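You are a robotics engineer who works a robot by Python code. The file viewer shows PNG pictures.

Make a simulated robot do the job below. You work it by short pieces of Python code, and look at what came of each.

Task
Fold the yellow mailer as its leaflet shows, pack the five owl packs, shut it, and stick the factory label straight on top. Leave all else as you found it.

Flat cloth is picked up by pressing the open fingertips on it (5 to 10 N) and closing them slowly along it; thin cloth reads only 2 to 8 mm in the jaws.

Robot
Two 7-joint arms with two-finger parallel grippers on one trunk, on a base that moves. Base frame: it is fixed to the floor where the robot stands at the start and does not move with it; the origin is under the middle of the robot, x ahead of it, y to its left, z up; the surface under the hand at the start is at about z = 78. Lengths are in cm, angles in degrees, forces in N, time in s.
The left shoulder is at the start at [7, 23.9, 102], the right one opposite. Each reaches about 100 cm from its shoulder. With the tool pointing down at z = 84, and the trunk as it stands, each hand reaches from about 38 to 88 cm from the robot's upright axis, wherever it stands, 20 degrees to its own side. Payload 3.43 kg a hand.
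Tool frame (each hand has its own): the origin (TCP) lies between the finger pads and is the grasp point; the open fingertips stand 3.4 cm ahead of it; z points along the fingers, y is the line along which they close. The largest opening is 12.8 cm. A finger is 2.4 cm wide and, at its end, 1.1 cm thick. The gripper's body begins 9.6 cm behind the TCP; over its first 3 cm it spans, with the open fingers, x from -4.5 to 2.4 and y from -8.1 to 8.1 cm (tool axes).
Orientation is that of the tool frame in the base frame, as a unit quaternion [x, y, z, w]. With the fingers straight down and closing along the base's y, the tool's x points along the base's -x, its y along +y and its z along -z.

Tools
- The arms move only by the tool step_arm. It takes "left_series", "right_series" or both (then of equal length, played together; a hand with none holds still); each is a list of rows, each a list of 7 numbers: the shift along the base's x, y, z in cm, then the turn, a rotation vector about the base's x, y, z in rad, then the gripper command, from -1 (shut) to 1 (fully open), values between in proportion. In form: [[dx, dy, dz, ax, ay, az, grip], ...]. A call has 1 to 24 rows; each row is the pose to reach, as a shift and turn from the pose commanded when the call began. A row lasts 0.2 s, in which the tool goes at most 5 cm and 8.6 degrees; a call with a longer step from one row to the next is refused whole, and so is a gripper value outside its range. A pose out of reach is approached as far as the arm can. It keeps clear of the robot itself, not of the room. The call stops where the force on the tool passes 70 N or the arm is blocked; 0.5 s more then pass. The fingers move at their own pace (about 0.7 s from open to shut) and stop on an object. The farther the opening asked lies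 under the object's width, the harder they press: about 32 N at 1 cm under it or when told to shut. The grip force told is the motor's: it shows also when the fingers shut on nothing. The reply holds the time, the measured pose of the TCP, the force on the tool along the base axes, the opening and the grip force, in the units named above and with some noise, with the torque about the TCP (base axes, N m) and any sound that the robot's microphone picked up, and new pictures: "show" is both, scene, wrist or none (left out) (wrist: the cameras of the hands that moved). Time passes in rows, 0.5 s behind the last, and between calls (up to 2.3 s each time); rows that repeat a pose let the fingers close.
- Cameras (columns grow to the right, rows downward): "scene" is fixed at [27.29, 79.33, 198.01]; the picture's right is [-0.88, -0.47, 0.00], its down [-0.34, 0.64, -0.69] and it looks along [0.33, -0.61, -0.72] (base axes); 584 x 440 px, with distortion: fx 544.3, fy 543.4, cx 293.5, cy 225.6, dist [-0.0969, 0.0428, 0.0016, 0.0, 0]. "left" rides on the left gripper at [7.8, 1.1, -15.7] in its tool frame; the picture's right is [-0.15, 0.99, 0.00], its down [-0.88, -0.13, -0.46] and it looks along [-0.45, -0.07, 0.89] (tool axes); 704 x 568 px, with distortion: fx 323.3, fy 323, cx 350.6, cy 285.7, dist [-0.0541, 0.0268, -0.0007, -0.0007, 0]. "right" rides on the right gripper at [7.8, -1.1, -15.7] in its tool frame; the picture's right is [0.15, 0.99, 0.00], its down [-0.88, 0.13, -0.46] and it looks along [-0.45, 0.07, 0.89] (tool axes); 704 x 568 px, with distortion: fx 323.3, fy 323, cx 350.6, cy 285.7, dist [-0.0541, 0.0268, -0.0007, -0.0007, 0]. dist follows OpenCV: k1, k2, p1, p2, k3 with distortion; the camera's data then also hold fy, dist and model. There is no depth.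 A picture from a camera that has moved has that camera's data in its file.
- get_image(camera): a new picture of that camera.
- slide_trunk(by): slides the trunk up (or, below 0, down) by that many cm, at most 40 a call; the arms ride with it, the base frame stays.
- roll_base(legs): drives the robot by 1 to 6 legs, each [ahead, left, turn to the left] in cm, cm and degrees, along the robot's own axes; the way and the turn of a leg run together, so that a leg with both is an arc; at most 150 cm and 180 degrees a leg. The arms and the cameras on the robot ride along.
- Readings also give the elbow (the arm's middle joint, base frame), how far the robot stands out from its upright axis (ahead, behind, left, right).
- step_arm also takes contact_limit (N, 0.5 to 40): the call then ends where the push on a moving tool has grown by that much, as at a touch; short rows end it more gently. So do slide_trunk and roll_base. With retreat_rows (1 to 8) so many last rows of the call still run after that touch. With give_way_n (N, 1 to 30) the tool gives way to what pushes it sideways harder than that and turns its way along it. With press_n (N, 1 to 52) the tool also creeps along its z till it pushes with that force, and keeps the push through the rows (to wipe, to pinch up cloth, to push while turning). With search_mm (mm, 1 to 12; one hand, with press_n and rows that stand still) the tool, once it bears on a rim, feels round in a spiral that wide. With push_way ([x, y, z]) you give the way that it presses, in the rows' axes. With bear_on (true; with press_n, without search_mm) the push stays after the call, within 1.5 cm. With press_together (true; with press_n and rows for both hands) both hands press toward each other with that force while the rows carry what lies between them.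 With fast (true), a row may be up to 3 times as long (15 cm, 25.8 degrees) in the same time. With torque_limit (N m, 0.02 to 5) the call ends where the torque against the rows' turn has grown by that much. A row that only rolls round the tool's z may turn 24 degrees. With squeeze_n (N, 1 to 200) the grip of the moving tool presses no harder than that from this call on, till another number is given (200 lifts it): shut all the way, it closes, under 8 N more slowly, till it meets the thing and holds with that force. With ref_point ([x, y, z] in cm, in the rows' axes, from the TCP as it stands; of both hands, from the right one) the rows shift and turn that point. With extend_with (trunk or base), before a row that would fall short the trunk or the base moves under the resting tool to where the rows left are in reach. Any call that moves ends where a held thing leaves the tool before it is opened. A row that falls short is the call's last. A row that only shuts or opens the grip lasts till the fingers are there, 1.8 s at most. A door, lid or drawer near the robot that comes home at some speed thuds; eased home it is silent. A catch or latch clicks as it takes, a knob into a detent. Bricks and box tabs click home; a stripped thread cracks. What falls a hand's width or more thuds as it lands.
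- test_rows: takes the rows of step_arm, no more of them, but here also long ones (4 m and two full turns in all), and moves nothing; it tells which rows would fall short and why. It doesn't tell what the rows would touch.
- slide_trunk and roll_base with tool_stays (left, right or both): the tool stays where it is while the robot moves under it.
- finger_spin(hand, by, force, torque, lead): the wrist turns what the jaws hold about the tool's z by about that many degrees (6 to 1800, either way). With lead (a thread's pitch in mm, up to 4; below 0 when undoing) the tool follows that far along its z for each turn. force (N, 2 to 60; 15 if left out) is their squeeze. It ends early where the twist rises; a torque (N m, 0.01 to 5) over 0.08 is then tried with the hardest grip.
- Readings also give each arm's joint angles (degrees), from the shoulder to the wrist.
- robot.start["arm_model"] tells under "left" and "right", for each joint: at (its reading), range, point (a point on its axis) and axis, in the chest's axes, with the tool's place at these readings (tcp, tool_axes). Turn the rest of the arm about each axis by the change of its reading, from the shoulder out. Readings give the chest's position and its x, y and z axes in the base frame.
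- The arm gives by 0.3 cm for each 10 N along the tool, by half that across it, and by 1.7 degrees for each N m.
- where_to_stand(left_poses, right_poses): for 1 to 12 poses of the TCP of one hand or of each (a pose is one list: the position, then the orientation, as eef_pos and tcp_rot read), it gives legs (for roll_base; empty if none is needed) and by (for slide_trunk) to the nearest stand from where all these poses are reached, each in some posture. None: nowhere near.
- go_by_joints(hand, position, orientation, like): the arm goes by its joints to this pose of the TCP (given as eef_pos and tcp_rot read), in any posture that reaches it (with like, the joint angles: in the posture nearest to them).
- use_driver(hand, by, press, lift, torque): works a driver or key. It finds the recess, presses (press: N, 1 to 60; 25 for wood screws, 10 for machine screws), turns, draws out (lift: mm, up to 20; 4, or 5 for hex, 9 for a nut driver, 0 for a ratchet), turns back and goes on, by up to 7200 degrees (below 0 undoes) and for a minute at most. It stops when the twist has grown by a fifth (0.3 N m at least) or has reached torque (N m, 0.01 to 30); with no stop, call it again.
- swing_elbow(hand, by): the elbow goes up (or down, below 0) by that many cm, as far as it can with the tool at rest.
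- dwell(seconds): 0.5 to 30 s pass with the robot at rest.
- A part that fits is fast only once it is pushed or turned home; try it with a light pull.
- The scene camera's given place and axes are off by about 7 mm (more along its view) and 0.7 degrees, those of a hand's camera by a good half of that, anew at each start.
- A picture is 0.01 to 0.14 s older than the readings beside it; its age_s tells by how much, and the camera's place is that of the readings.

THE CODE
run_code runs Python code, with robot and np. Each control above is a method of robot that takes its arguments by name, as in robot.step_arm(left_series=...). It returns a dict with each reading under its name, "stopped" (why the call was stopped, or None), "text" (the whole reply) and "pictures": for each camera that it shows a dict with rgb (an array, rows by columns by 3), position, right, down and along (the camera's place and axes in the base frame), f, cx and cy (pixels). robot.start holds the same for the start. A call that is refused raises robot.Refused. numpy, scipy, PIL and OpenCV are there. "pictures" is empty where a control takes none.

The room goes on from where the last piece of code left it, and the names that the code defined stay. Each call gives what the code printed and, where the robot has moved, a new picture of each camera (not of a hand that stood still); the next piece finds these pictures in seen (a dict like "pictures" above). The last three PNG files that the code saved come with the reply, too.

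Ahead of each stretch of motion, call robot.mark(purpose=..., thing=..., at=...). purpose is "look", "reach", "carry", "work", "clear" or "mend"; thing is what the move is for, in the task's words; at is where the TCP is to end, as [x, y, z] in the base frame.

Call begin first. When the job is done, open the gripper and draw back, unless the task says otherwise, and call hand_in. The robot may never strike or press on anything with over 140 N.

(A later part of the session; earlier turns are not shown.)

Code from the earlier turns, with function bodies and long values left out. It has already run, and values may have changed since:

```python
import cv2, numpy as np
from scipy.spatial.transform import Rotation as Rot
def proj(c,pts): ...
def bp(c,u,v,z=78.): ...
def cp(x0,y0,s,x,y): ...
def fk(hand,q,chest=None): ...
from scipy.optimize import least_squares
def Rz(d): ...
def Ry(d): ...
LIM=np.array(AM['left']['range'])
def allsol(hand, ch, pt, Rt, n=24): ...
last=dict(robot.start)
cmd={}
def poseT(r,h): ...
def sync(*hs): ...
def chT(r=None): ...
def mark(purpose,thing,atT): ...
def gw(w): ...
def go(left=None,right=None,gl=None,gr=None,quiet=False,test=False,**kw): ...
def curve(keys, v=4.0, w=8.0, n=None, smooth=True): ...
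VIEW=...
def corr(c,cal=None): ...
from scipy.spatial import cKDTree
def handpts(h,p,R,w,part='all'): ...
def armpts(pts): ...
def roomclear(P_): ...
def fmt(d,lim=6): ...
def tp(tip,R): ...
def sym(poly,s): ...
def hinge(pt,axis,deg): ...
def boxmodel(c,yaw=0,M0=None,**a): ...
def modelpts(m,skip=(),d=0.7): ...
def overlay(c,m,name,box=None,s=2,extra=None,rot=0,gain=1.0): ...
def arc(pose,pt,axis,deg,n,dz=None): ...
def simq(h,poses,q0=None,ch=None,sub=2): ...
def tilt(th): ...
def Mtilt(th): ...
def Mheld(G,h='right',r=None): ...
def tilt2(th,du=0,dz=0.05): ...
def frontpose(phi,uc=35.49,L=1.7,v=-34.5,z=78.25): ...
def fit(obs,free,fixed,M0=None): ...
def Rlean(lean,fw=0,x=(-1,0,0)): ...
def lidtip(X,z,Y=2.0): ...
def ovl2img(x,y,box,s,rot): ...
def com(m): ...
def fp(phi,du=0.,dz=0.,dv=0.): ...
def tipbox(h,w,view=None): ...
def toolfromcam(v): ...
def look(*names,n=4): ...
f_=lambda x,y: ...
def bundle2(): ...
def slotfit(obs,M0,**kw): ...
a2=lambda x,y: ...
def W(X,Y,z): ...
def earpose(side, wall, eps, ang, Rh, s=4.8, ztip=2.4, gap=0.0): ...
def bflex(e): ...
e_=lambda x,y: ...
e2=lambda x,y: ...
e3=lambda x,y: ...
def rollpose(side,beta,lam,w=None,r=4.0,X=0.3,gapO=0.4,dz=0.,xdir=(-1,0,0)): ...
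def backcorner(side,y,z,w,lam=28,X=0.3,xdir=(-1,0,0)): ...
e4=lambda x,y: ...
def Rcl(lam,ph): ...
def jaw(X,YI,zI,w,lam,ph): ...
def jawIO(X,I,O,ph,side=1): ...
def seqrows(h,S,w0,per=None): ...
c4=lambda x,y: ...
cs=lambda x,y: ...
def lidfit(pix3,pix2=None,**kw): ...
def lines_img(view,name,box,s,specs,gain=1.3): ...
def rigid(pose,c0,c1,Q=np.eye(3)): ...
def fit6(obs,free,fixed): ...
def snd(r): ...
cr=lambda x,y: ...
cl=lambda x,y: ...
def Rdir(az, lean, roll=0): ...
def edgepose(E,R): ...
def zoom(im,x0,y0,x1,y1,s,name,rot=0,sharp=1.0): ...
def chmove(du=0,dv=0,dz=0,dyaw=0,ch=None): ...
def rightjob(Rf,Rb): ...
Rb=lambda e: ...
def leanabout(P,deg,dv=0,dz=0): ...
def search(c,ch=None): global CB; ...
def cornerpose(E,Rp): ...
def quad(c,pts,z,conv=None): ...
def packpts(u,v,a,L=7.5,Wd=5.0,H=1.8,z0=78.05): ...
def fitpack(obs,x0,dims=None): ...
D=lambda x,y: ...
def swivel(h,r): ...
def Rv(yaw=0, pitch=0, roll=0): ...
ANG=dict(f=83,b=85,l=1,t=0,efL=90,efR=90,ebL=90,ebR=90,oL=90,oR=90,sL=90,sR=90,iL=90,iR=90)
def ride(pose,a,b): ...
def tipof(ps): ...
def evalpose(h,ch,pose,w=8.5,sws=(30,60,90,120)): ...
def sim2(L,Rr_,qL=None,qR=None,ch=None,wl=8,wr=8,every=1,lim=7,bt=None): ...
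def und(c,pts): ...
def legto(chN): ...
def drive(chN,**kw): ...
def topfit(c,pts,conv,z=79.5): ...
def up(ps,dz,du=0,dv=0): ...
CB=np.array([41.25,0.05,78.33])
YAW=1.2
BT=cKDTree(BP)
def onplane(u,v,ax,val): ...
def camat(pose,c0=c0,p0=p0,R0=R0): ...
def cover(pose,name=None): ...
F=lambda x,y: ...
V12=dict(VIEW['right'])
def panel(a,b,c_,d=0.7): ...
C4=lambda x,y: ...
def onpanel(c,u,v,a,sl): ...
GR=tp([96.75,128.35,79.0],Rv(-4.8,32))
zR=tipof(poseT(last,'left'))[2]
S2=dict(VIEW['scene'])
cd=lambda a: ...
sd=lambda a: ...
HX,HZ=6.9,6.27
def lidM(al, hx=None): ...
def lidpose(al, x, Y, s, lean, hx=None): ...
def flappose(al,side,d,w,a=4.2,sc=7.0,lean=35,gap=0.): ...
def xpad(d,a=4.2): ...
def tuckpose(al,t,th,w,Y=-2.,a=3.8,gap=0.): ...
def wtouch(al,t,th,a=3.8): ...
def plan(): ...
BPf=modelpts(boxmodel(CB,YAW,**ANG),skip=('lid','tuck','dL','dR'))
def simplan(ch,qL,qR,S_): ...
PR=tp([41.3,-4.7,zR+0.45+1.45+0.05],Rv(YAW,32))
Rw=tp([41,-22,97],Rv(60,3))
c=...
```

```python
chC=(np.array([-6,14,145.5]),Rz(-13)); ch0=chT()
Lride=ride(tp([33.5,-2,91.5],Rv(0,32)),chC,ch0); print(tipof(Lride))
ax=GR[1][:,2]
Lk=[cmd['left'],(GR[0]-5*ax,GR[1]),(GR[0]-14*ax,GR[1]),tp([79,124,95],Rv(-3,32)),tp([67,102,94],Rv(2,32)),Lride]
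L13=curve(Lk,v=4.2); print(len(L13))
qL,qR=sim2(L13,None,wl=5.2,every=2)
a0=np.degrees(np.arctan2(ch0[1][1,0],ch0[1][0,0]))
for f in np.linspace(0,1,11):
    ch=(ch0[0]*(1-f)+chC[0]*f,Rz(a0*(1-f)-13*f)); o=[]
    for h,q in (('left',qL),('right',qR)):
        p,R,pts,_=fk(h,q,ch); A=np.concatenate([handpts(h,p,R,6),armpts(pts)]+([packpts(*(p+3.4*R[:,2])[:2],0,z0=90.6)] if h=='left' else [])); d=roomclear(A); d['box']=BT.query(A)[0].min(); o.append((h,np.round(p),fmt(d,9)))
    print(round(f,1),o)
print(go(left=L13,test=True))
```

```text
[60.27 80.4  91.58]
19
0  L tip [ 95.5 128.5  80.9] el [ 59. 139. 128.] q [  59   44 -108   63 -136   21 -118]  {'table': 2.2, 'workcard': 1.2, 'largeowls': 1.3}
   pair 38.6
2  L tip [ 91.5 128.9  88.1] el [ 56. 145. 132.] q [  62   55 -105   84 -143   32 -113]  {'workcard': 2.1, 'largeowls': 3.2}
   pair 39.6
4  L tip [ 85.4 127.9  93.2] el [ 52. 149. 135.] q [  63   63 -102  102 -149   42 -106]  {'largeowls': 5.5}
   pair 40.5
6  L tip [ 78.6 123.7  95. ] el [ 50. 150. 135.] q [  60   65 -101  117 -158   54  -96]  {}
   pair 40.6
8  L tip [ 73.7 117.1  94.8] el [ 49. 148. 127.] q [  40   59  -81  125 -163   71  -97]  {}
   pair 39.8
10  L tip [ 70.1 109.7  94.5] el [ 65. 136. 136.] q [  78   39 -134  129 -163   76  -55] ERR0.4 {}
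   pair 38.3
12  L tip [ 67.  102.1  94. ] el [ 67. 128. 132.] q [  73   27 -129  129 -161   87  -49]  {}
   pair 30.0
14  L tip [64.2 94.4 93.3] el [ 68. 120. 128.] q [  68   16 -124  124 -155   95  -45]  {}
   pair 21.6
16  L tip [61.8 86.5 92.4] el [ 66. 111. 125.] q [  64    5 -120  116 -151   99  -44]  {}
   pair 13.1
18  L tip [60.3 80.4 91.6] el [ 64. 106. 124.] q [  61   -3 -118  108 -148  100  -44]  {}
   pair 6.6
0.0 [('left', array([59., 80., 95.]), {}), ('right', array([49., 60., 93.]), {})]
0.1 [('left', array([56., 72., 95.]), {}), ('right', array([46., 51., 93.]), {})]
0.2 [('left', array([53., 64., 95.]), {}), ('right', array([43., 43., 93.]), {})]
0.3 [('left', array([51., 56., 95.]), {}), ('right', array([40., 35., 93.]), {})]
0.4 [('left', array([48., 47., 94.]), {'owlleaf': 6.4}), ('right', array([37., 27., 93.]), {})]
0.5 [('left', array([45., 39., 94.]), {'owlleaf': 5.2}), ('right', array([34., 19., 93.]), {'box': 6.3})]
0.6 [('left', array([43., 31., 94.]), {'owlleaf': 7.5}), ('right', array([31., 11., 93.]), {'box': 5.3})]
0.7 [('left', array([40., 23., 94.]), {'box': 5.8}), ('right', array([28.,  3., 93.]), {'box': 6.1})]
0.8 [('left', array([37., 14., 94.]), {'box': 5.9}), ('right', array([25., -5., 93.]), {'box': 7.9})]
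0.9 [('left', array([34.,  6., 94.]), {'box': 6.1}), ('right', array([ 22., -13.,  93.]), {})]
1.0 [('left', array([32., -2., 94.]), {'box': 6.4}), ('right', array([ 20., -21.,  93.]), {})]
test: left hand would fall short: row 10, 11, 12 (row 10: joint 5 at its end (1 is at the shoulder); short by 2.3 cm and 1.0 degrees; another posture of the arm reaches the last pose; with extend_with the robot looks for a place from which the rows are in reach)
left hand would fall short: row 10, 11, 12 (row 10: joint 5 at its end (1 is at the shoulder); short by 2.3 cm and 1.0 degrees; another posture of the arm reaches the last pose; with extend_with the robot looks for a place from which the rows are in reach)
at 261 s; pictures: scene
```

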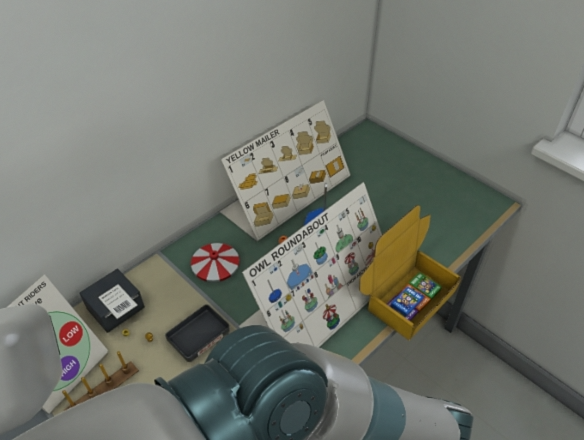

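```python
Lride=ride(tp([34.5,-2,91.5],Rv(0,22)),chC,ch0)
Lk=[cmd['left'],(GR[0]-5*ax,GR[1]),(GR[0]-14*ax,GR[1]),tp([80,123,95],Rv(-3,18)),tp([69,101,94],Rv(2,12)),Lride]
L13=curve(Lk,v=4.2); print(len(L13))
qL,qR=sim2(L13,None,wl=5.2,every=2)
go(left=L13,test=True)
def qsweep(h,ch,pose,q0,sws=range(30,151,15)):
    out=[]; q=np.array(q0,float)
    so={s[0]:s[1] for s in allsol(h,ch,*pose)}
    for sw in sws:
        def f(q):
            pp,RR,pts,_=fk(h,q,ch); return np.r_[pp-pose[0],20*Rot.from_matrix(pose[1]@RR.T).as_rotvec(),0.1*(pts[3]-so[sw])]
        q=least_squares(f,q).x; out.append(f"{sw}:{np.round(q).astype(int).tolist()}")
    return out
for al in (90,65,40): print(al,*qsweep('left',chC,flappose(al,1,176,0.5),[0,10,-30,105,-150,40,-60]),sep='\n   ')
```

```text
19
0  L tip [ 95.6 128.4  80.9] el [ 59. 139. 128.] q [  59   44 -108   63 -136   21 -118]  {'table': 2.2, 'workcard': 1.2, 'largeowls': 1.3}
   pair 38.6
2  L tip [ 91.6 128.8  87.9] el [ 56. 145. 132.] q [  62   55 -105   83 -143   31 -113]  {'workcard': 2.0, 'largeowls': 3.0}
   pair 39.5
4  L tip [ 85.8 127.7  93.1] el [ 54. 148. 136.] q [  68   61 -106   99 -138   43 -114]  {'largeowls': 5.6}
   pair 40.3
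6  L tip [ 79.7 122.6  95. ] el [ 55. 148. 137.] q [  71   60 -106  109 -130   55 -111]  {}
   pair 40.1
8  L tip [ 75.4 115.8  94.8] el [ 58. 145. 135.] q [  69   54 -106  116 -134   64  -98]  {}
   pair 39.7
10  L tip [ 72.1 108.4  94.4] el [ 61. 140. 133.] q [  67   46 -105  119 -135   72  -88]  {}
   pair 38.7
12  L tip [ 69. 101.  94.] el [ 64. 133. 130.] q [  65   35 -103  119 -134   79  -79]  {}
   pair 32.1
14  L tip [66.1 93.6 93.4] el [ 65. 126. 126.] q [  62   24 -104  118 -139   87  -69]  {}
   pair 23.5
16  L tip [63.3 86.3 92.4] el [ 65. 117. 123.] q [  59   13 -104  113 -143   94  -61]  {}
   pair 15.0
18  L tip [61.3 80.5 91.6] el [ 64. 110. 121.] q [  56    4 -105  107 -146   97  -58]  {}
   pair 8.3
test: every row is in reach
90
   30:[16, 18, -28, 100, -131, 80, -44]
   45:[23, 27, -42, 100, -125, 70, -35]
   60:[32, 33, -57, 100, -120, 59, -28]
   75:[43, 37, -75, 100, -117, 48, -20]
   90:[56, 38, -94, 100, -115, 37, -12]
   105:[68, 36, -113, 100, -115, 25, -2]
   120:[79, 31, -129, 100, -125, 14, 17]
   135:[86, 23, -144, 100, -179, 7, 79]
   150:[92, 15, -157, 100, -234, 14, 144]
65
   30:[4, 21, -34, 113, -156, 62, -44]
   45:[12, 29, -48, 113, -157, 56, -29]
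   60:[23, 36, -64, 113, -161, 51, -14]
   75:[36, 39, -82, 113, -166, 47, 4]
   90:[50, 39, -101, 113, -172, 45, 22]
   105:[63, 35, -119, 113, -180, 44, 42]
   120:[74, 28, -135, 113, -188, 45, 61]
   135:[81, 19, -148, 113, -195, 48, 80]
   150:[86, 9, -159, 113, -200, 52, 97]
40
   30:[-4, 24, -46, 111, -195, 38, -29]
   45:[6, 31, -61, 111, -204, 43, -9]
   60:[18, 35, -78, 111, -209, 49, 8]
   75:[32, 36, -96, 111, -212, 55, 23]
   90:[45, 33, -113, 111, -212, 63, 36]
   105:[55, 27, -129, 111, -211, 70, 49]
   120:[64, 19, -143, 111, -208, 76, 61]
   135:[70, 10, -154, 111, -204, 82, 73]
   150:[73, 0, -165, 111, -198, 87, 86]
at 261 s; pictures: scene
```

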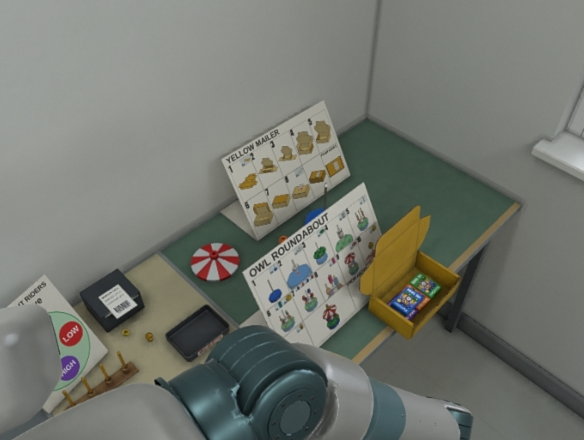

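```python
def tiltless(ps,R): return tp(tipof(ps),R)
def plan():
    S_=[]
    S_.append(('U1',[lidpose(90,-1.2,3,20.5,0),lidpose(90,0,3,10,0)],None))
    S_.append(('U2',None,[flappose(90,-1,0,0.5,sc=14,gap=1)]+[flappose(90,-1,d,max(0.5,xpad(d)+1.1)) for d in (0,30,60,90,120,150,176)]))
    S_.append(('U3',[lidpose(90,0,13,13,10),flappose(90,1,0,0,sc=8.7,lean=15,gap=1)]+[flappose(90,1,d,0,sc=8.7,lean=15) for d in (30,60,105)],None))
    S_.append(('U4',[tiltless(flappose(al,1,105,0,sc=8.7,lean=15),Rz(YAW)@Ry(-0.2*(90-al))@Rv(90,-15)) for al in (75,60,50,40)],[flappose(al,-1,176,0.5) for al in (75,60,50,40)]))
    S_.append(('U5',[tiltless(lidpose(40,3,14,13,15),Rv(90,-10)),tuckpose(40,0,5,4,Y=10,gap=2)]+[tuckpose(40,t,th,5,Y=3) for t,th in ((0,5),(35,3),(70,0),(104,0))],None))
    S_.append(('U7',[tuckpose(22,104,12,5,Y=3),tp(W(-4,3,6.5),Rv(90+YAW,0))],None))
    return S_
for c in [(-6,14,-13),(-4,12,-8),(-8,12,-8)]:
    ch=(np.array([c[0],c[1],145.5]),Rz(c[2])); print(c)
    qL=simq('left',L13,sub=1)[1][-1]
    simplan(ch,qL,last['right_joint angles'],[('red',[PR],[tp([43,-24,97],Rv(70,20))]),('out',[up(PR,8),tp([42,0,97],Rv(60,10))],None)]+plan())
```

```text
(-6, 14, -13)
   red  l: q [  51   -2 -112   82 -158   84  -59] margin q5 6 err 0.0 el [ 36.  24. 118.] minv 24 r: q [ 33  44 -40  99  69 -84 -48] margin q6 31 err 0.0 el [  8. -43. 120.] minv -43 pair 11.3 {'table': 2.2}
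   out  l: q [  52    6  -76   95 -132  109  -27] margin q6 6 err 0.0 el [ 39.  30. 120.] minv 25 pair 10.0 {}
   U1  l: q [  46   13  -64   91 -133  101  -12] margin q6 3 err 0.0 el [ 38.  35. 117.] minv 34 pair 16.7 {}
   U2  r: q [ 37  24 -46  78  75 -80 -73] margin q6 28 err 0.0 el [ 17. -32. 115.] minv -36 pair 7.4 {}
   U3  l: q [  33   29  -56  110 -132   88  -15] margin q6 19 err 0.0 el [ 32.  48. 114.] minv 48 pair 14.3 {}
   U4  l: q [  24   29  -63  114 -153   82  -10] margin q5 11 err 0.0 el [ 27.  50. 111.] minv 49 r: q [   7   36  -41  100   64  -28 -102] margin q4 43 err 0.0 el [ -4. -35. 110.] minv -35 pair 14.2 {}
   U5  l: q [  36   12  -66   99 -141  102   -6] margin q6 4 err 0.0 el [ 33.  36. 112.] minv 35 pair 6.8 {}
   U7  l: q [  33   12  -69   96 -145   97   -6] margin q5 7 err 0.0 el [ 31.  36. 111.] minv 36 pair 3.5 {}
(-4, 12, -8)
   red  l: q [  50   -4 -115   84 -159   85  -60] margin q5 5 err 0.0 el [ 37.  25. 117.] minv 25 r: q [ 25  51 -37 108  69 -80 -42] margin q6 35 err 0.0 el [  9. -47. 121.] minv -47 pair 11.3 {'table': 2.2, 'wall': 2.8}
   out  l: q [  50    3  -78   97 -134  111  -28] margin q6 4 err 0.0 el [ 39.  29. 119.] minv 25 pair 10.0 {'wall': 2.8}
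   U1  l: q [  44   10  -64   93 -135  103  -14] margin q6 1 err 0.0 el [ 37.  35. 116.] minv 34 pair 16.7 {'wall': 2.8}
   U2  r: q [ 31  31 -44  87  74 -77 -67] margin q6 31 err 0.0 el [ 18. -35. 114.] minv -40 pair 7.4 {}
   U3  l: q [  32   26  -57  110 -133   90  -18] margin q6 17 err 0.0 el [ 31.  48. 113.] minv 48 pair 14.3 {}
   U4  l: q [  23   27  -64  115 -154   83  -14] margin q5 10 err 0.0 el [ 25.  49. 110.] minv 48 r: q [  1  40 -40 106  53 -23 -90] margin q4 36 err 0.0 el [ -1. -39. 112.] minv -39 pair 14.2 {}
   U5  l: q [  34   10  -67  101 -144  104   -8] margin q6 2 err 0.0 el [ 31.  36. 111.] minv 35 pair 6.8 {}
   U7  l: q [  31   10  -70   97 -147   98   -9] margin q5 5 err 0.0 el [ 30.  36. 110.] minv 36 pair 3.5 {}
(-8, 12, -8)
   red  l: q [  52   -3 -113   80 -158   81  -63] margin q5 6 err 0.0 el [ 33.  25. 118.] minv 25 r: q [ 30  47 -38 101  69 -82 -44] margin q6 33 err 0.0 el [  8. -45. 120.] minv -45 pair 11.3 {'table': 2.2, 'wall': 4.5}
   out  l: q [  54    4  -78   91 -132  107  -32] margin q6 8 err 0.0 el [ 36.  29. 121.] minv 26 pair 10.0 {'wall': 4.5}
   U1  l: q [  48    9  -66   86 -132   99  -17] margin q6 5 err 0.0 el [ 35.  34. 118.] minv 34 pair 16.7 {'wall': 4.5}
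   U2  r: q [ 35  27 -44  79  75 -78 -71] margin q6 30 err 0.0 el [ 17. -33. 115.] minv -37 pair 7.4 {}
   U3  l: q [  37   26  -58  104 -130   87  -20] margin q6 21 err 0.0 el [ 29.  47. 115.] minv 47 pair 14.3 {}
   U4  l: q [  27   27  -65  110 -149   80  -15] margin q5 15 err 0.0 el [ 24.  49. 111.] minv 48 r: q [  5  37 -40 101  58 -26 -95] margin q4 42 err 0.0 el [ -2. -37. 111.] minv -37 pair 14.2 {}
   U5  l: q [  39   10  -68   95 -140  100  -10] margin q6 6 err 0.0 el [ 30.  35. 113.] minv 35 pair 6.8 {}
   U7  l: q [  36   10  -71   92 -143   95  -11] margin q5 9 err 0.0 el [ 28.  36. 112.] minv 36 pair 3.5 {}
at 261 s; pictures: none, as the robot has not moved
```

```python
mark('carry','red owl pack into the mailer',Lride[0])
r=go(left=L13,show='none'); snd(r)
if not r['stopped']:
    r=drive(chC); snd(r)
    look('left','right','scene',n=6); V15={k:dict(v) for k,v in VIEW.items()}
```

```text
t 265.6 stopped: None {"left joints allow a turn about the tool's z of": [150.0, -250.0], 'stops so far': 1}
  left tip [61.29 80.41 91.58] z [ 0.37  0.04 -0.93] F [-0.5   0.26 -0.7 ] M [0.04 0.03 0.02] w 5.0 17.7 el [ 64.92 109.59 122.98] q [  60    3 -109  108 -143   95  -54]
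  right tip [49.96 59.32 89.63] z [ 0.37 -0.   -0.93] F [-0.4   0.92 -0.5 ] M [0.   0.   0.01] w 8.3 0.0 el [ 10.75  42.37 112.91] q [-22  39 -20 136  14 -80  34]
SOUND: []
t 270.4 stopped: None {'stops so far': 1}
  left tip [34.11 -1.83 91.47] z [ 0.37 -0.01 -0.93] F [ 0.37 -0.51 -0.6 ] M [-0.01  0.02  0.03] w 5.0 17.8 el [ 41.13  26.6  122.72] q [  60    3 -109  108 -143   96  -54]
  right tip [ 20.52 -21.38  89.53] z [ 0.37 -0.05 -0.93] F [-0.09  0.29  0.3 ] M [-0.01  0.01 -0.02] w 8.3 0.1 el [-20.39 -33.8  113.03] q [-22  39 -20 136  14 -80  34]
chest [ -6.18  14.2  145.45] -13.288859134001108
SOUND: []
at 270 s; pictures: scene, right, left
```

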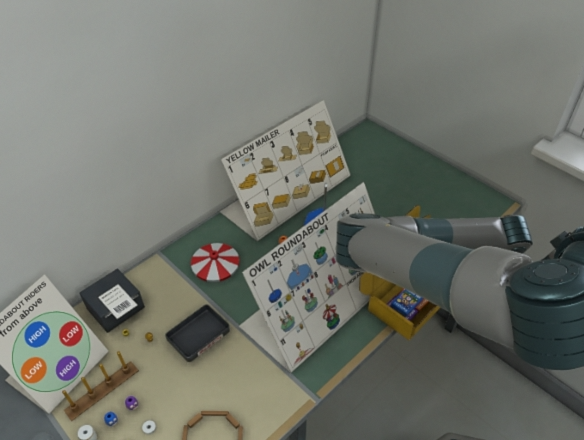

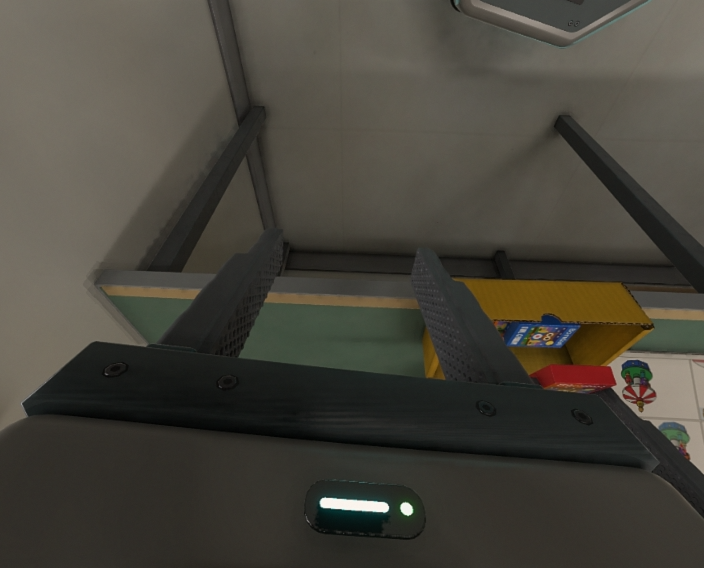

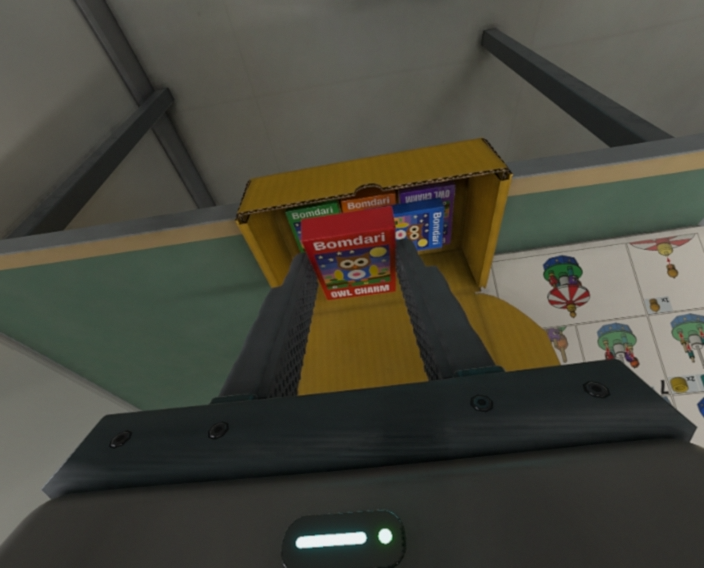

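```python
overlay(VIEW['left'],boxmodel(CB,YAW,**ANG),'a.png',box=(225,125,525,345),s=4,gain=1.4)
zoom(VIEW['left']['rgb'],285,190,455,310,7,'b.png',sharp=0.6)
```

```text
at 270 s; pictures: a.png, b.png
```

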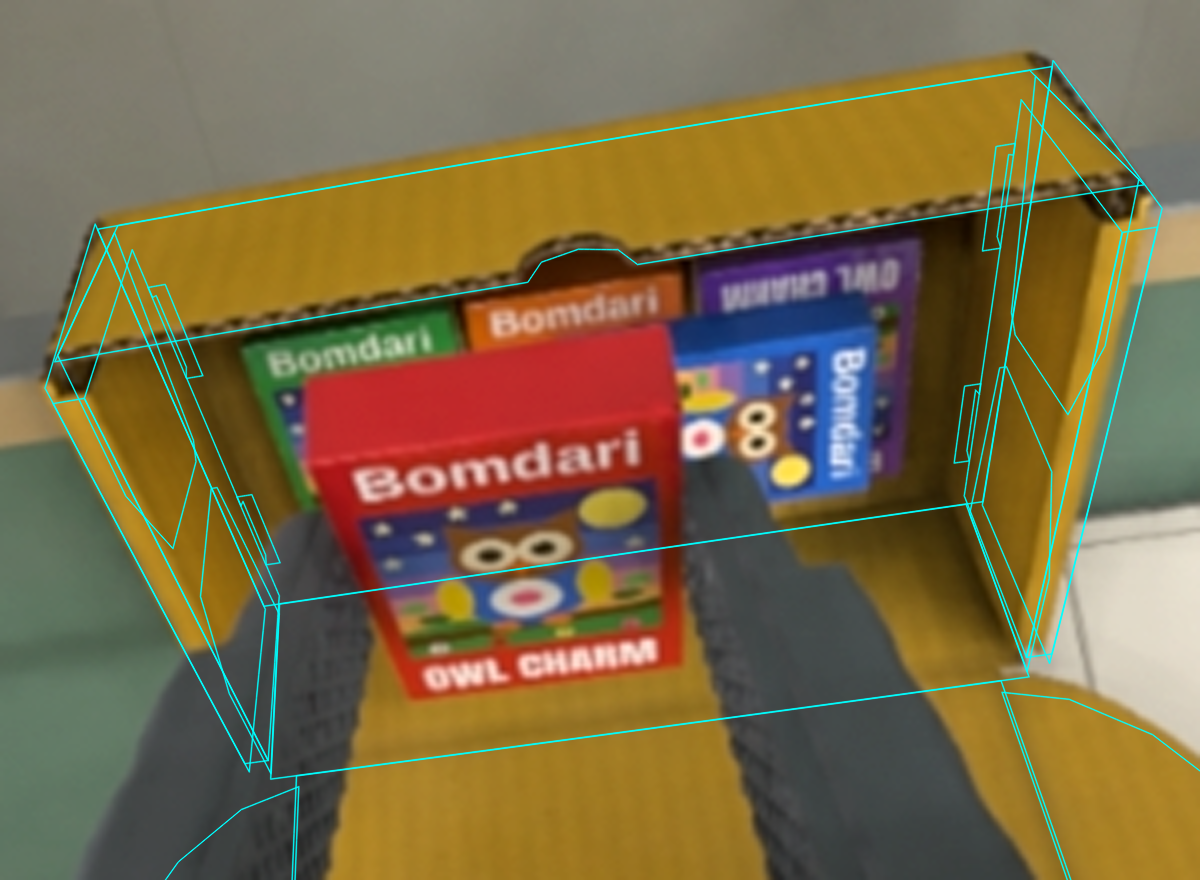

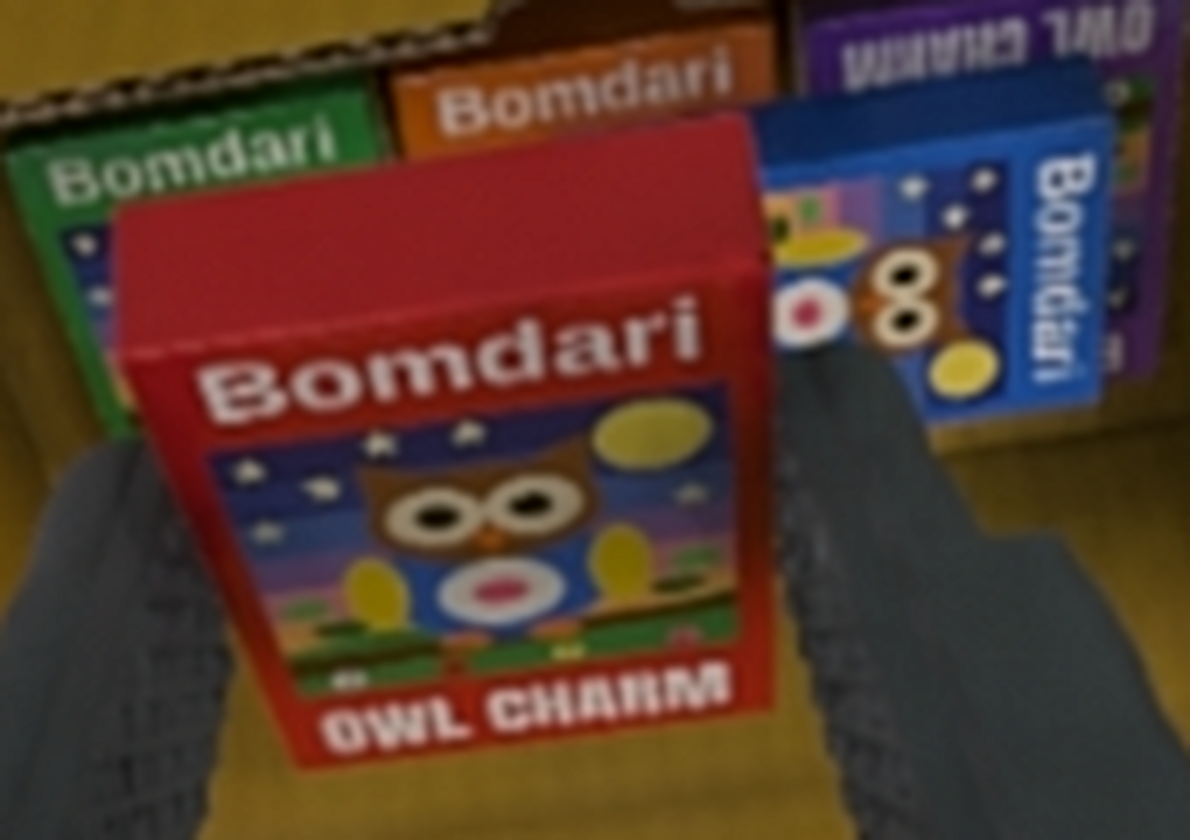

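```python
Lc=corr(VIEW['left']); pl,Rl=poseT(last,'left'); tl=pl+3.4*Rl[:,2]
obs=np.array([cp(285,190,7,x,y) for x,y in [(120,358),(768,258),(773,707),(300,770),(115,207),(745,110)]])
K3=np.array([[-3.75,-2.58,.72],[-3.75,2.58,.72],[3.75,2.58,.72],[3.75,-2.58,.72],[-3.75,-2.58,-.72],[-3.75,2.58,-.72]])
f=lambda x:(proj(Lc,K3@(Rz(x[3])@Ry(x[4])).T+x[:3])-obs).ravel()
r_=least_squares(f,[*tl,0,0]); print(r_.x,np.round(r_.fun,1),'tip',tl,'hand pitch',np.degrees(np.arctan2(Rl[0,2],-Rl[2,2])),'yaw',np.degrees(np.arctan2(-Rl[0,1],Rl[1,1])))
print('blue left end',bp(Lc,*cp(285,190,7,1112,113),81.4),bp(Lc,*cp(285,190,7,1100,403),81.4),'green near right',bp(Lc,*cp(285,190,7,5,150),79.95))
C4=lambda x,y:cp(225,125,4,x,y)
print('right strip',[bp(Lc,*C4(x,y),84.55).round(2) for x,y in [(85,400),(50,400),(225,640),(188,648)]],'left strip',[bp(Lc,*C4(x,y),84.55).round(2) for x,y in [(1103,225),(1135,222)]])
```

```text
[34.68 -1.76 90.69  0.39 11.96] [-0.6 -1.   0.3 -0.2  0.7 -0.1 -0.2 -0.3  0.1  0.5 -0.2  1.1] tip [34.11 -1.83 91.47] hand pitch 21.987584335809352 yaw -0.14432539971605063
blue left end [38.4   6.55 81.4 ] [43.63  6.77 81.4 ] green near right [37.52 -8.21 79.95]
right strip [array([ 35.11, -10.4 ,  84.55]), array([ 34.98, -11.09,  84.55]), array([42.77, -9.8 , 84.55]), array([ 42.89, -10.78,  84.55])] left strip [array([34.41,  9.83, 84.55]), array([34.44, 10.45, 84.55])]
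at 270 s; pictures: none, as the robot has not moved
```

```python
CB=np.array([41.2,-0.05,78.33]); YAW=1.0
BP=modelpts(boxmodel(CB,YAW,**ANG)); BT=cKDTree(BP)
PR=tp([41.0,-5.2,zR+0.45+1.45+0.08],Rv(YAW,33))
L14=curve([cmd['left'],tp([39.2,-4.8,88],Rv(0.5,29)),up(PR,3.5,-0.2),up(PR,1.0),PR],v=2.0); print(len(L14))
Rw=lidpose(90,-2.6,-15.3,14.5,-35)
R7=curve([cmd['right'],tp([36,-21,95],Rv(50,30)),Rw],v=3.5); print(len(R7))
qL,qR=sim2(L14,R7,wl=5.2,wr=list(np.interp(range(30),[0,9],[8.3,0.5])),every=2)
t=go(left=L14,right=R7,test=True)
```

```text
9
14
0  L tip [34.9 -2.4 91.2] el [ 41.  26. 123.] q [  60    2 -109  106 -144   94  -54]  {'box': 6.1}
   R tip [ 21.4 -21.5  89.9] el [-20. -35. 113.] q [-20  41 -20 135  17 -78  31]  {}
   pair 8.1
2  L tip [37.7 -4.1 89.6] el [ 41.  25. 123.] q [  59    0 -110   99 -146   92  -56]  {'box': 5.2}
   R tip [ 25.1 -21.6  91.3] el [-16. -40. 116.] q [-13  48 -22 132  29 -71  19]  {}
   pair 7.0
4  L tip [39.8 -5.  87. ] el [ 39.  24. 122.] q [  58   -2 -113   93 -150   90  -56]  {'box': 2.5}
   R tip [ 29.2 -21.5  92.8] el [-12. -43. 118.] q [ -3  52 -27 127  42 -66   4]  {'wall': 6.6}
   pair 6.3
6  L tip [40.9 -5.2 83.7] el [ 38.  23. 120.] q [  55   -3 -115   86 -154   87  -55]  {'table': 5.0, 'box': 1.3}
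   R tip [ 33.7 -21.2  94.3] el [ -7. -44. 119.] q [  8  53 -32 120  56 -64 -15]  {'wall': 5.1}
   pair 6.8
8  L tip [41.  -5.2 80.9] el [ 37.  23. 119.] q [  53   -4 -116   82 -156   83  -56]  {'table': 2.2, 'box': 1.0}
   R tip [ 38.4 -20.6  95.7] el [ -1. -44. 119.] q [ 20  50 -37 110  69 -67 -36]  {'wall': 5.2}
   pair 7.2
10  R tip [ 43.8 -18.6  97.3] el [  7. -42. 119.] q [ 32  43 -41  97  78 -76 -54]  {'box': 5.8}
   pair 8.3
12  R tip [ 49.4 -15.9  98.7] el [ 16. -38. 120.] q [ 43  34 -45  81  83 -84 -71]  {'box': 3.6}
   pair 12.1
13  R tip [ 51.  -15.2  99.1] el [ 18. -37. 121.] q [ 45  31 -46  76  84 -86 -76]  {'box': 3.7}
   pair 13.4
test: every row is in reach
at 270 s; pictures: scene
```

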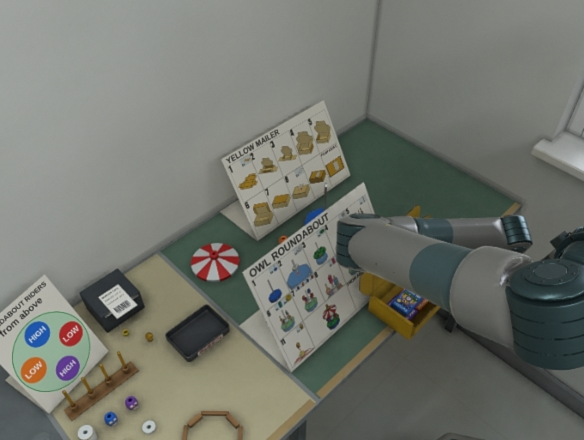

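```python
R7=curve([cmd['right'],tp([34,-20,92],Rv(10,18)),tp([45,-19,97],Rv(45,22)),Rw],v=3.8); print(len(R7))
qL,qR=sim2(L14,R7,wl=5.2,wr=list(np.interp(range(30),[0,9],[8.3,0.5])),every=2)
t=go(left=L14,right=R7,test=True)
```

```text
15
0  L tip [34.9 -2.4 91.2] el [ 41.  26. 123.] q [  60    2 -109  106 -144   94  -54]  {'box': 6.1}
   R tip [ 22.6 -21.1  89.8] el [-18. -34. 112.] q [-17  39 -21 134  16 -82  32]  {}
   pair 6.9
2  L tip [37.7 -4.1 89.6] el [ 41.  25. 123.] q [  59    0 -110   99 -146   92  -56]  {'box': 5.2}
   R tip [ 29.9 -20.3  91. ] el [ -9. -35. 110.] q [ -2  37 -26 128  25 -87  24]  {}
   pair 3.6
4  L tip [39.8 -5.  87. ] el [ 39.  24. 122.] q [  58   -2 -113   93 -150   90  -56]  {'box': 2.5}
   R tip [ 36.6 -19.8  92.9] el [ -2. -36. 111.] q [ 11  37 -29 120  35 -88  11]  {}
   pair 2.6
6  L tip [40.9 -5.2 83.7] el [ 38.  23. 120.] q [  55   -3 -115   86 -154   87  -55]  {'table': 5.0, 'box': 1.3}
   R tip [ 41.9 -19.4  95.6] el [  4. -38. 113.] q [ 20  37 -32 113  46 -86  -5]  {}
   pair 6.2
8  L tip [41.  -5.2 80.9] el [ 37.  23. 119.] q [  53   -4 -116   82 -156   83  -56]  {'table': 2.2, 'box': 1.0}
   R tip [ 45.7 -18.8  97.2] el [  8. -38. 115.] q [ 28  37 -34 105  56 -84 -23]  {'box': 5.1}
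   pair 9.4
10  R tip [ 48.4 -17.8  98.2] el [ 11. -38. 117.] q [ 34  35 -36  95  66 -84 -43]  {'box': 4.2}
   pair 11.7
12  R tip [ 50.3 -16.4  98.8] el [ 15. -37. 118.] q [ 39  32 -38  84  75 -87 -62]  {'box': 4.0}
   pair 13.1
14  R tip [ 51.  -15.2  99.1] el [ 18. -35. 119.] q [ 43  29 -39  76  80 -90 -77]  {'box': 3.7}
   pair 13.4
test: every row is in reach
at 270 s; pictures: scene
```

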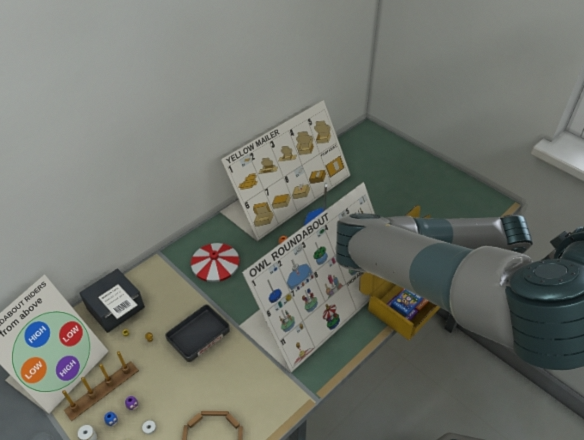

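```python
R7=curve([cmd['right'],tp([34,-23.3,92],Rv(10,18)),tp([45.5,-20.5,97],Rv(45,22)),Rw],v=3.8); print(len(R7))
wr=list(np.interp(range(len(R7)),[0,9],[8.3,0.5]))
qL,qR=sim2(L14,R7,wl=5.2,wr=wr,every=4)
mark('carry','red owl pack into the mailer',PR[0])
r=go(left=L14,right=R7,gr=[gw(w) for w in wr],show='none'); snd(r)
look('left','right',n=6); V16={k:dict(v) for k,v in VIEW.items()}
```

```text
15
0  L tip [34.9 -2.4 91.2] el [ 41.  26. 123.] q [  60    2 -109  106 -144   94  -54]  {'box': 6.1}
   R tip [ 22.5 -21.8  89.8] el [-18. -35. 112.] q [-17  40 -20 134  17 -81  32]  {}
   pair 7.5
4  L tip [39.8 -5.  87. ] el [ 39.  24. 122.] q [  58   -2 -113   93 -150   90  -56]  {'box': 2.5}
   R tip [ 36.6 -23.   92.9] el [ -3. -38. 113.] q [ 10  40 -28 118  39 -85   9]  {}
   pair 5.7
8  L tip [41.  -5.2 80.9] el [ 37.  23. 119.] q [  53   -4 -116   82 -156   83  -56]  {'table': 2.2, 'box': 1.0}
   R tip [ 46.1 -20.2  97.2] el [  8. -39. 116.] q [ 29  37 -34 103  57 -84 -24]  {'box': 5.6}
   pair 10.7
12  R tip [ 50.5 -16.6  98.8] el [ 15. -37. 118.] q [ 40  32 -38  83  75 -86 -63]  {'box': 4.1}
   pair 13.4
14  R tip [ 51.  -15.2  99.1] el [ 18. -35. 119.] q [ 43  29 -40  76  80 -90 -77]  {'box': 3.7}
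   pair 13.4
t 274.0 stopped: None {"left joints allow a turn about the tool's z of": [140.0, -230.0], "right joints allow a turn about the tool's z of": [260.0, -90.0], 'stops so far': 1}
  left tip [41.03 -5.26 81.21] z [ 0.55  0.01 -0.84] F [0.19 0.06 0.5 ] M [-0.04 -0.01  0.  ] w 5.0 17.9 el [ 37.11  22.53 119.24] q [  54   -4 -117   83 -155   84  -54]
  right tip [ 50.78 -15.29  99.13] z [-0.01  0.57 -0.82] F [-0.38 -0.12 -0.2 ] M [-0.02  0.   -0.02] w 0.74 0.0 el [ 17.56 -35.48 119.06] q [ 43  29 -39  77  80 -90 -76]
SOUND: []
at 274 s; pictures: scene, right, left
```

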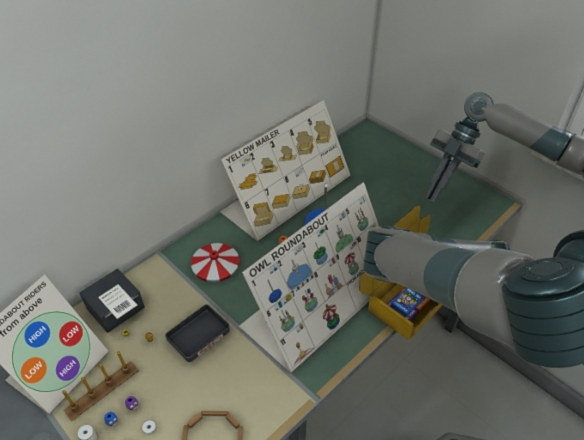

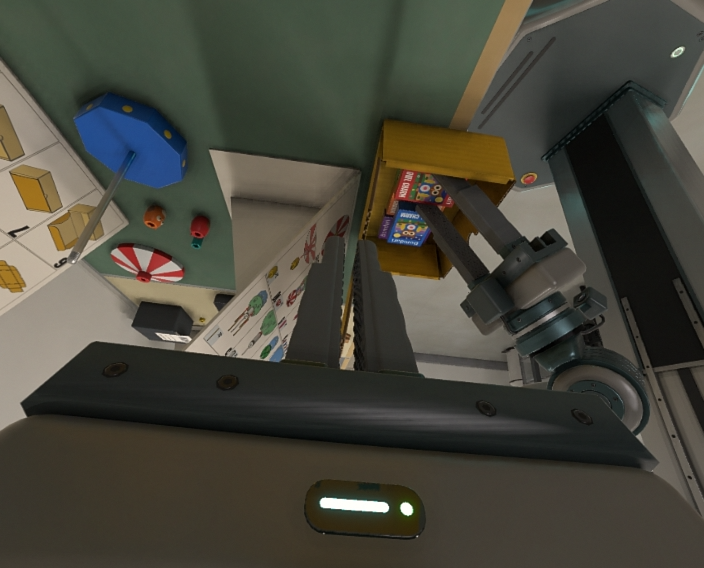

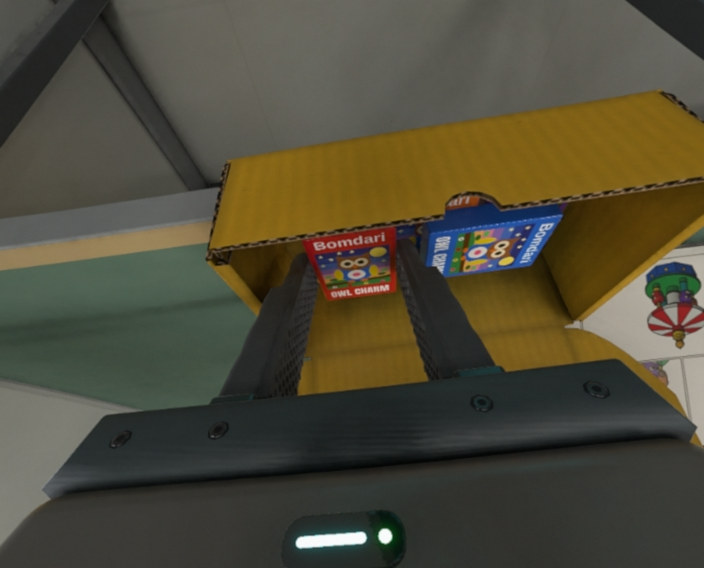

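```python
overlay(VIEW['right'],boxmodel(CB,YAW,**ANG),'a.png',box=(300,100,540,380),s=4,gain=1.3)
sync(); HX=7.2
U1=lidpose(90,0,3,10.2,0)
Lk=[cmd['left'],up(cmd['left'],5,-1.2,0.1),tp([40.5,-2,95],Rv(38,20)),tp([44,2,103.5],Rv(80,6)),lidpose(90,-0.9,3,20.3,0),lidpose(90,-1.1,3,16.5,0),lidpose(90,-0.75,3,10.2,0)]
L15=[cmd['left']]+curve(Lk,v=3.2,w=8); print(len(L15))
wl=list(np.interp(range(len(L15)),[0,4,9],[5.65,5.65,4]))
qL,qR=sim2(L15,None,wl=wl,every=1)
t=go(left=L15,test=True)
```

```text
20
0  L tip [41.  -5.3 81.2] el [ 37.  22. 119.] q [  54   -4 -117   82 -155   84  -55]  {'table': 2.5, 'box': 0.7}
   pair 9.9
1  L tip [40.6 -5.3 82.8] el [ 38.  23. 120.] q [  55   -4 -116   85 -155   86  -54]  {'table': 4.1, 'box': 0.9}
   pair 9.7
2  L tip [39.9 -5.2 85.7] el [ 39.  23. 121.] q [  57   -3 -115   90 -153   90  -53]  {'box': 1.4}
   pair 9.8
3  L tip [39.8 -4.8 88. ] el [ 39.  23. 122.] q [  58   -3 -111   92 -149   94  -51]  {'box': 3.3}
   pair 9.0
4  L tip [39.8 -4.3 89.8] el [ 40.  23. 122.] q [  58   -2 -107   93 -146   97  -48]  {'box': 5.2}
   pair 8.5
5  L tip [40.  -3.6 91.5] el [ 40.  24. 122.] q [  58   -1 -102   94 -142  100  -44]  {'box': 6.7}
   pair 8.5
6  L tip [40.2 -2.9 93. ] el [ 40.  24. 122.] q [  58    0  -98   94 -139  102  -41]  {'box': 6.2}
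   pair 8.5
7  L tip [40.4 -2.2 94.5] el [ 41.  25. 122.] q [  58    1  -94   94 -135  105  -37]  {'box': 5.8}
   pair 8.8
8  L tip [40.7 -1.6 96.1] el [ 41.  26. 123.] q [  58    2  -90   95 -133  107  -33]  {'box': 5.5}
   pair 9.2
9  L tip [41.  -0.9 97.7] el [ 41.  27. 123.] q [  57    4  -86   97 -131  109  -28]  {'box': 5.2}
   pair 9.7
10  L tip [41.5 -0.2 99.4] el [ 41.  28. 123.] q [  57    5  -82   98 -129  110  -23]  {'box': 4.8}
   pair 10.7
11  L tip [ 42.    0.5 100.9] el [ 42.  29. 123.] q [  57    7  -78   99 -127  111  -18]  {'box': 4.2}
   pair 11.2
12  L tip [ 42.8   1.2 102.2] el [ 42.  31. 122.] q [  56    8  -74  100 -125  112  -13]  {'box': 3.5}
   pair 11.0
13  L tip [ 43.8   1.9 103.4] el [ 42.  32. 122.] q [  56   10  -70  100 -124  113   -9]  {'box': 2.6}
   pair 11.8
14  L tip [ 46.2   2.6 104.3] el [ 42.  33. 123.] q [  56   12  -67   99 -123  111   -7]  {'box': 1.1}
   pair 13.8
15  L tip [ 49.    3.1 104.9] el [ 43.  35. 123.] q [  56   14  -64   97 -123  109   -7]  {'box': 2.1}
   pair 15.6
16  L tip [ 49.4   3.1 102.5] el [ 42.  35. 122.] q [  54   14  -64   95 -124  106   -8]  {'box': 1.8}
   pair 14.5
17  L tip [49.4  3.1 99.5] el [ 41.  35. 121.] q [  52   14  -66   93 -127  103   -9]  {'box': 1.8}
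   pair 13.0
18  L tip [49.3  3.1 96.5] el [ 40.  35. 120.] q [  51   14  -67   91 -128  100  -10]  {'owlleaf': 6.7, 'box': 1.6}
   pair 12.1
19  L tip [49.1  3.1 94.8] el [ 40.  35. 119.] q [  50   14  -68   90 -130   98  -11]  {'owlleaf': 6.0, 'box': 1.5}
   pair 12.0
test: every row is in reach
at 274 s; pictures: scene, a.png
```

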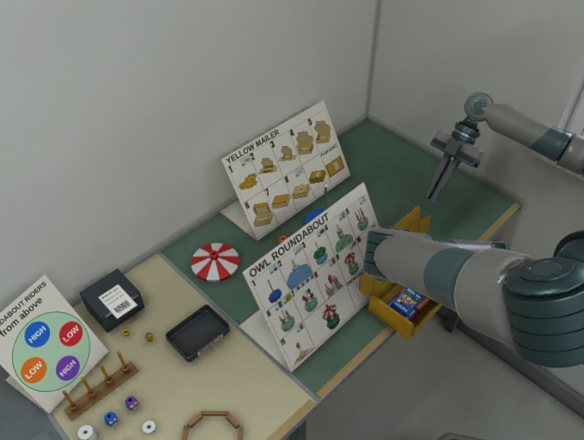

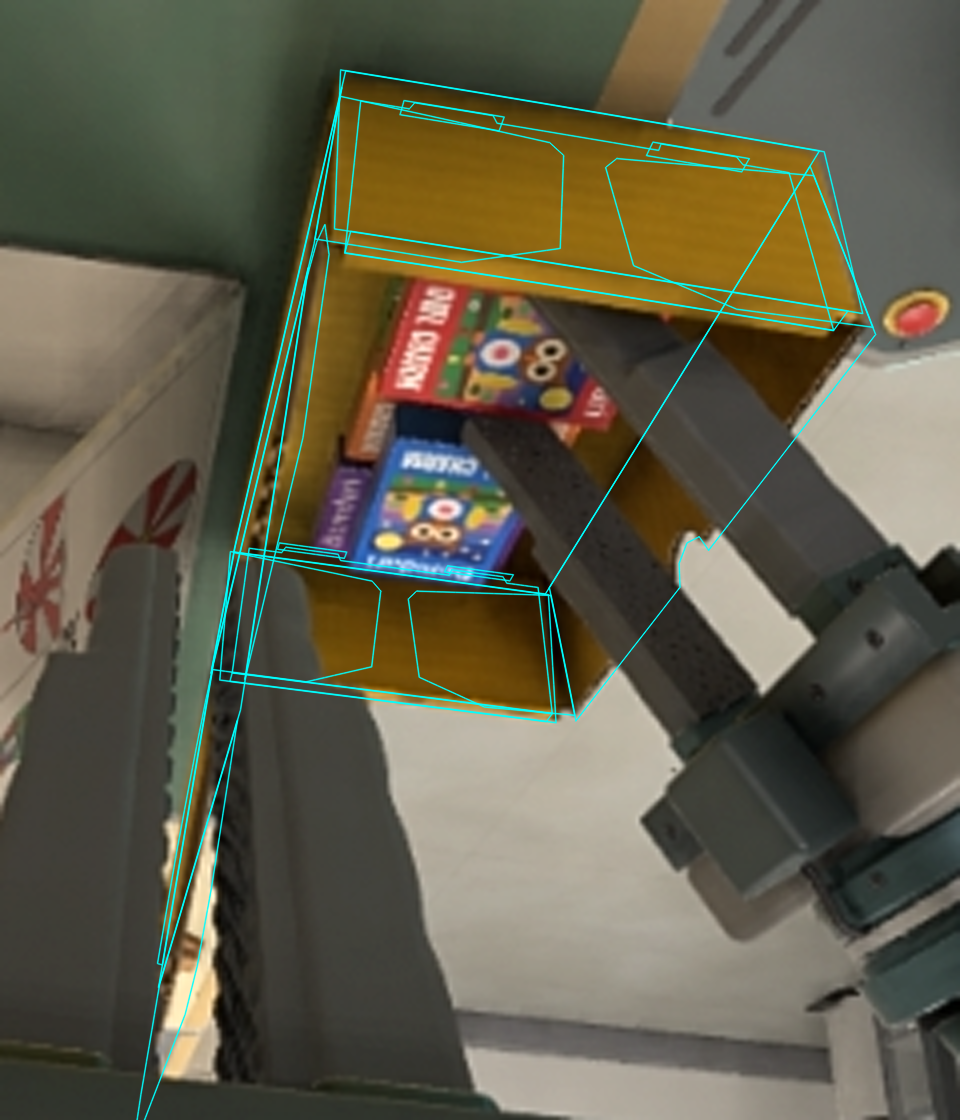

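```python
Lk=[cmd['left'],up(cmd['left'],5,-1.2,0.1),tp([40.5,-2,95.5],Rv(38,20)),tp([44,2,104.5],Rv(80,6)),lidpose(90,-0.9,3,20.6,0),lidpose(90,-1.1,3,16.5,0),lidpose(90,-0.6,3,10.2,0)]
L15=[up(cmd['left'],-0.12)]+curve(Lk,v=3.2,w=8)+[U1]
wl=list(np.interp(range(len(L15)-1),[0,4,9],[5.65,5.65,4]))+[0]
mark('reach','yellow mailer: hold the lid',U1[0])
r=go(left=L15,gl=[gw(w) for w in wl],squeeze_n=200,show='none'); snd(r)
look('left','right','scene',n=6); V17={k:dict(v) for k,v in VIEW.items()}
A2=dict(ANG,l=5)
overlay(VIEW['right'],boxmodel(CB,YAW,**A2),'a.png',box=(300,100,540,380),s=4,gain=1.3)
overlay(VIEW['left'],boxmodel(CB,YAW,**A2),'b.png',box=(200,0,600,400),s=2.5,gain=1.3)
```

```text
t 279.0 stopped: None {"left joints allow a turn about the tool's z of": [180.0, -200.0], 'stops so far': 1}
  left tip [48.46  3.11 95.09] z [ 0.01  0.   -1.  ] F [ 0.57  2.17 10.8 ] M [ 0.06 -0.01  0.06] w 0.23 32.2 el [ 43.98  36.62 125.73] q [  61   17  -86   92 -118   87   -1]
  right tip [ 50.95 -15.12  99.39] z [-0.02  0.57 -0.82] F [-0.12  0.38  0.5 ] M [0.   0.03 0.04] w 0.43 0.1 el [ 17.31 -35.36 118.91] q [ 43  29 -39  77  80 -90 -76]
SOUND: []
at 279 s; pictures: scene, left, a.png, b.png
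```

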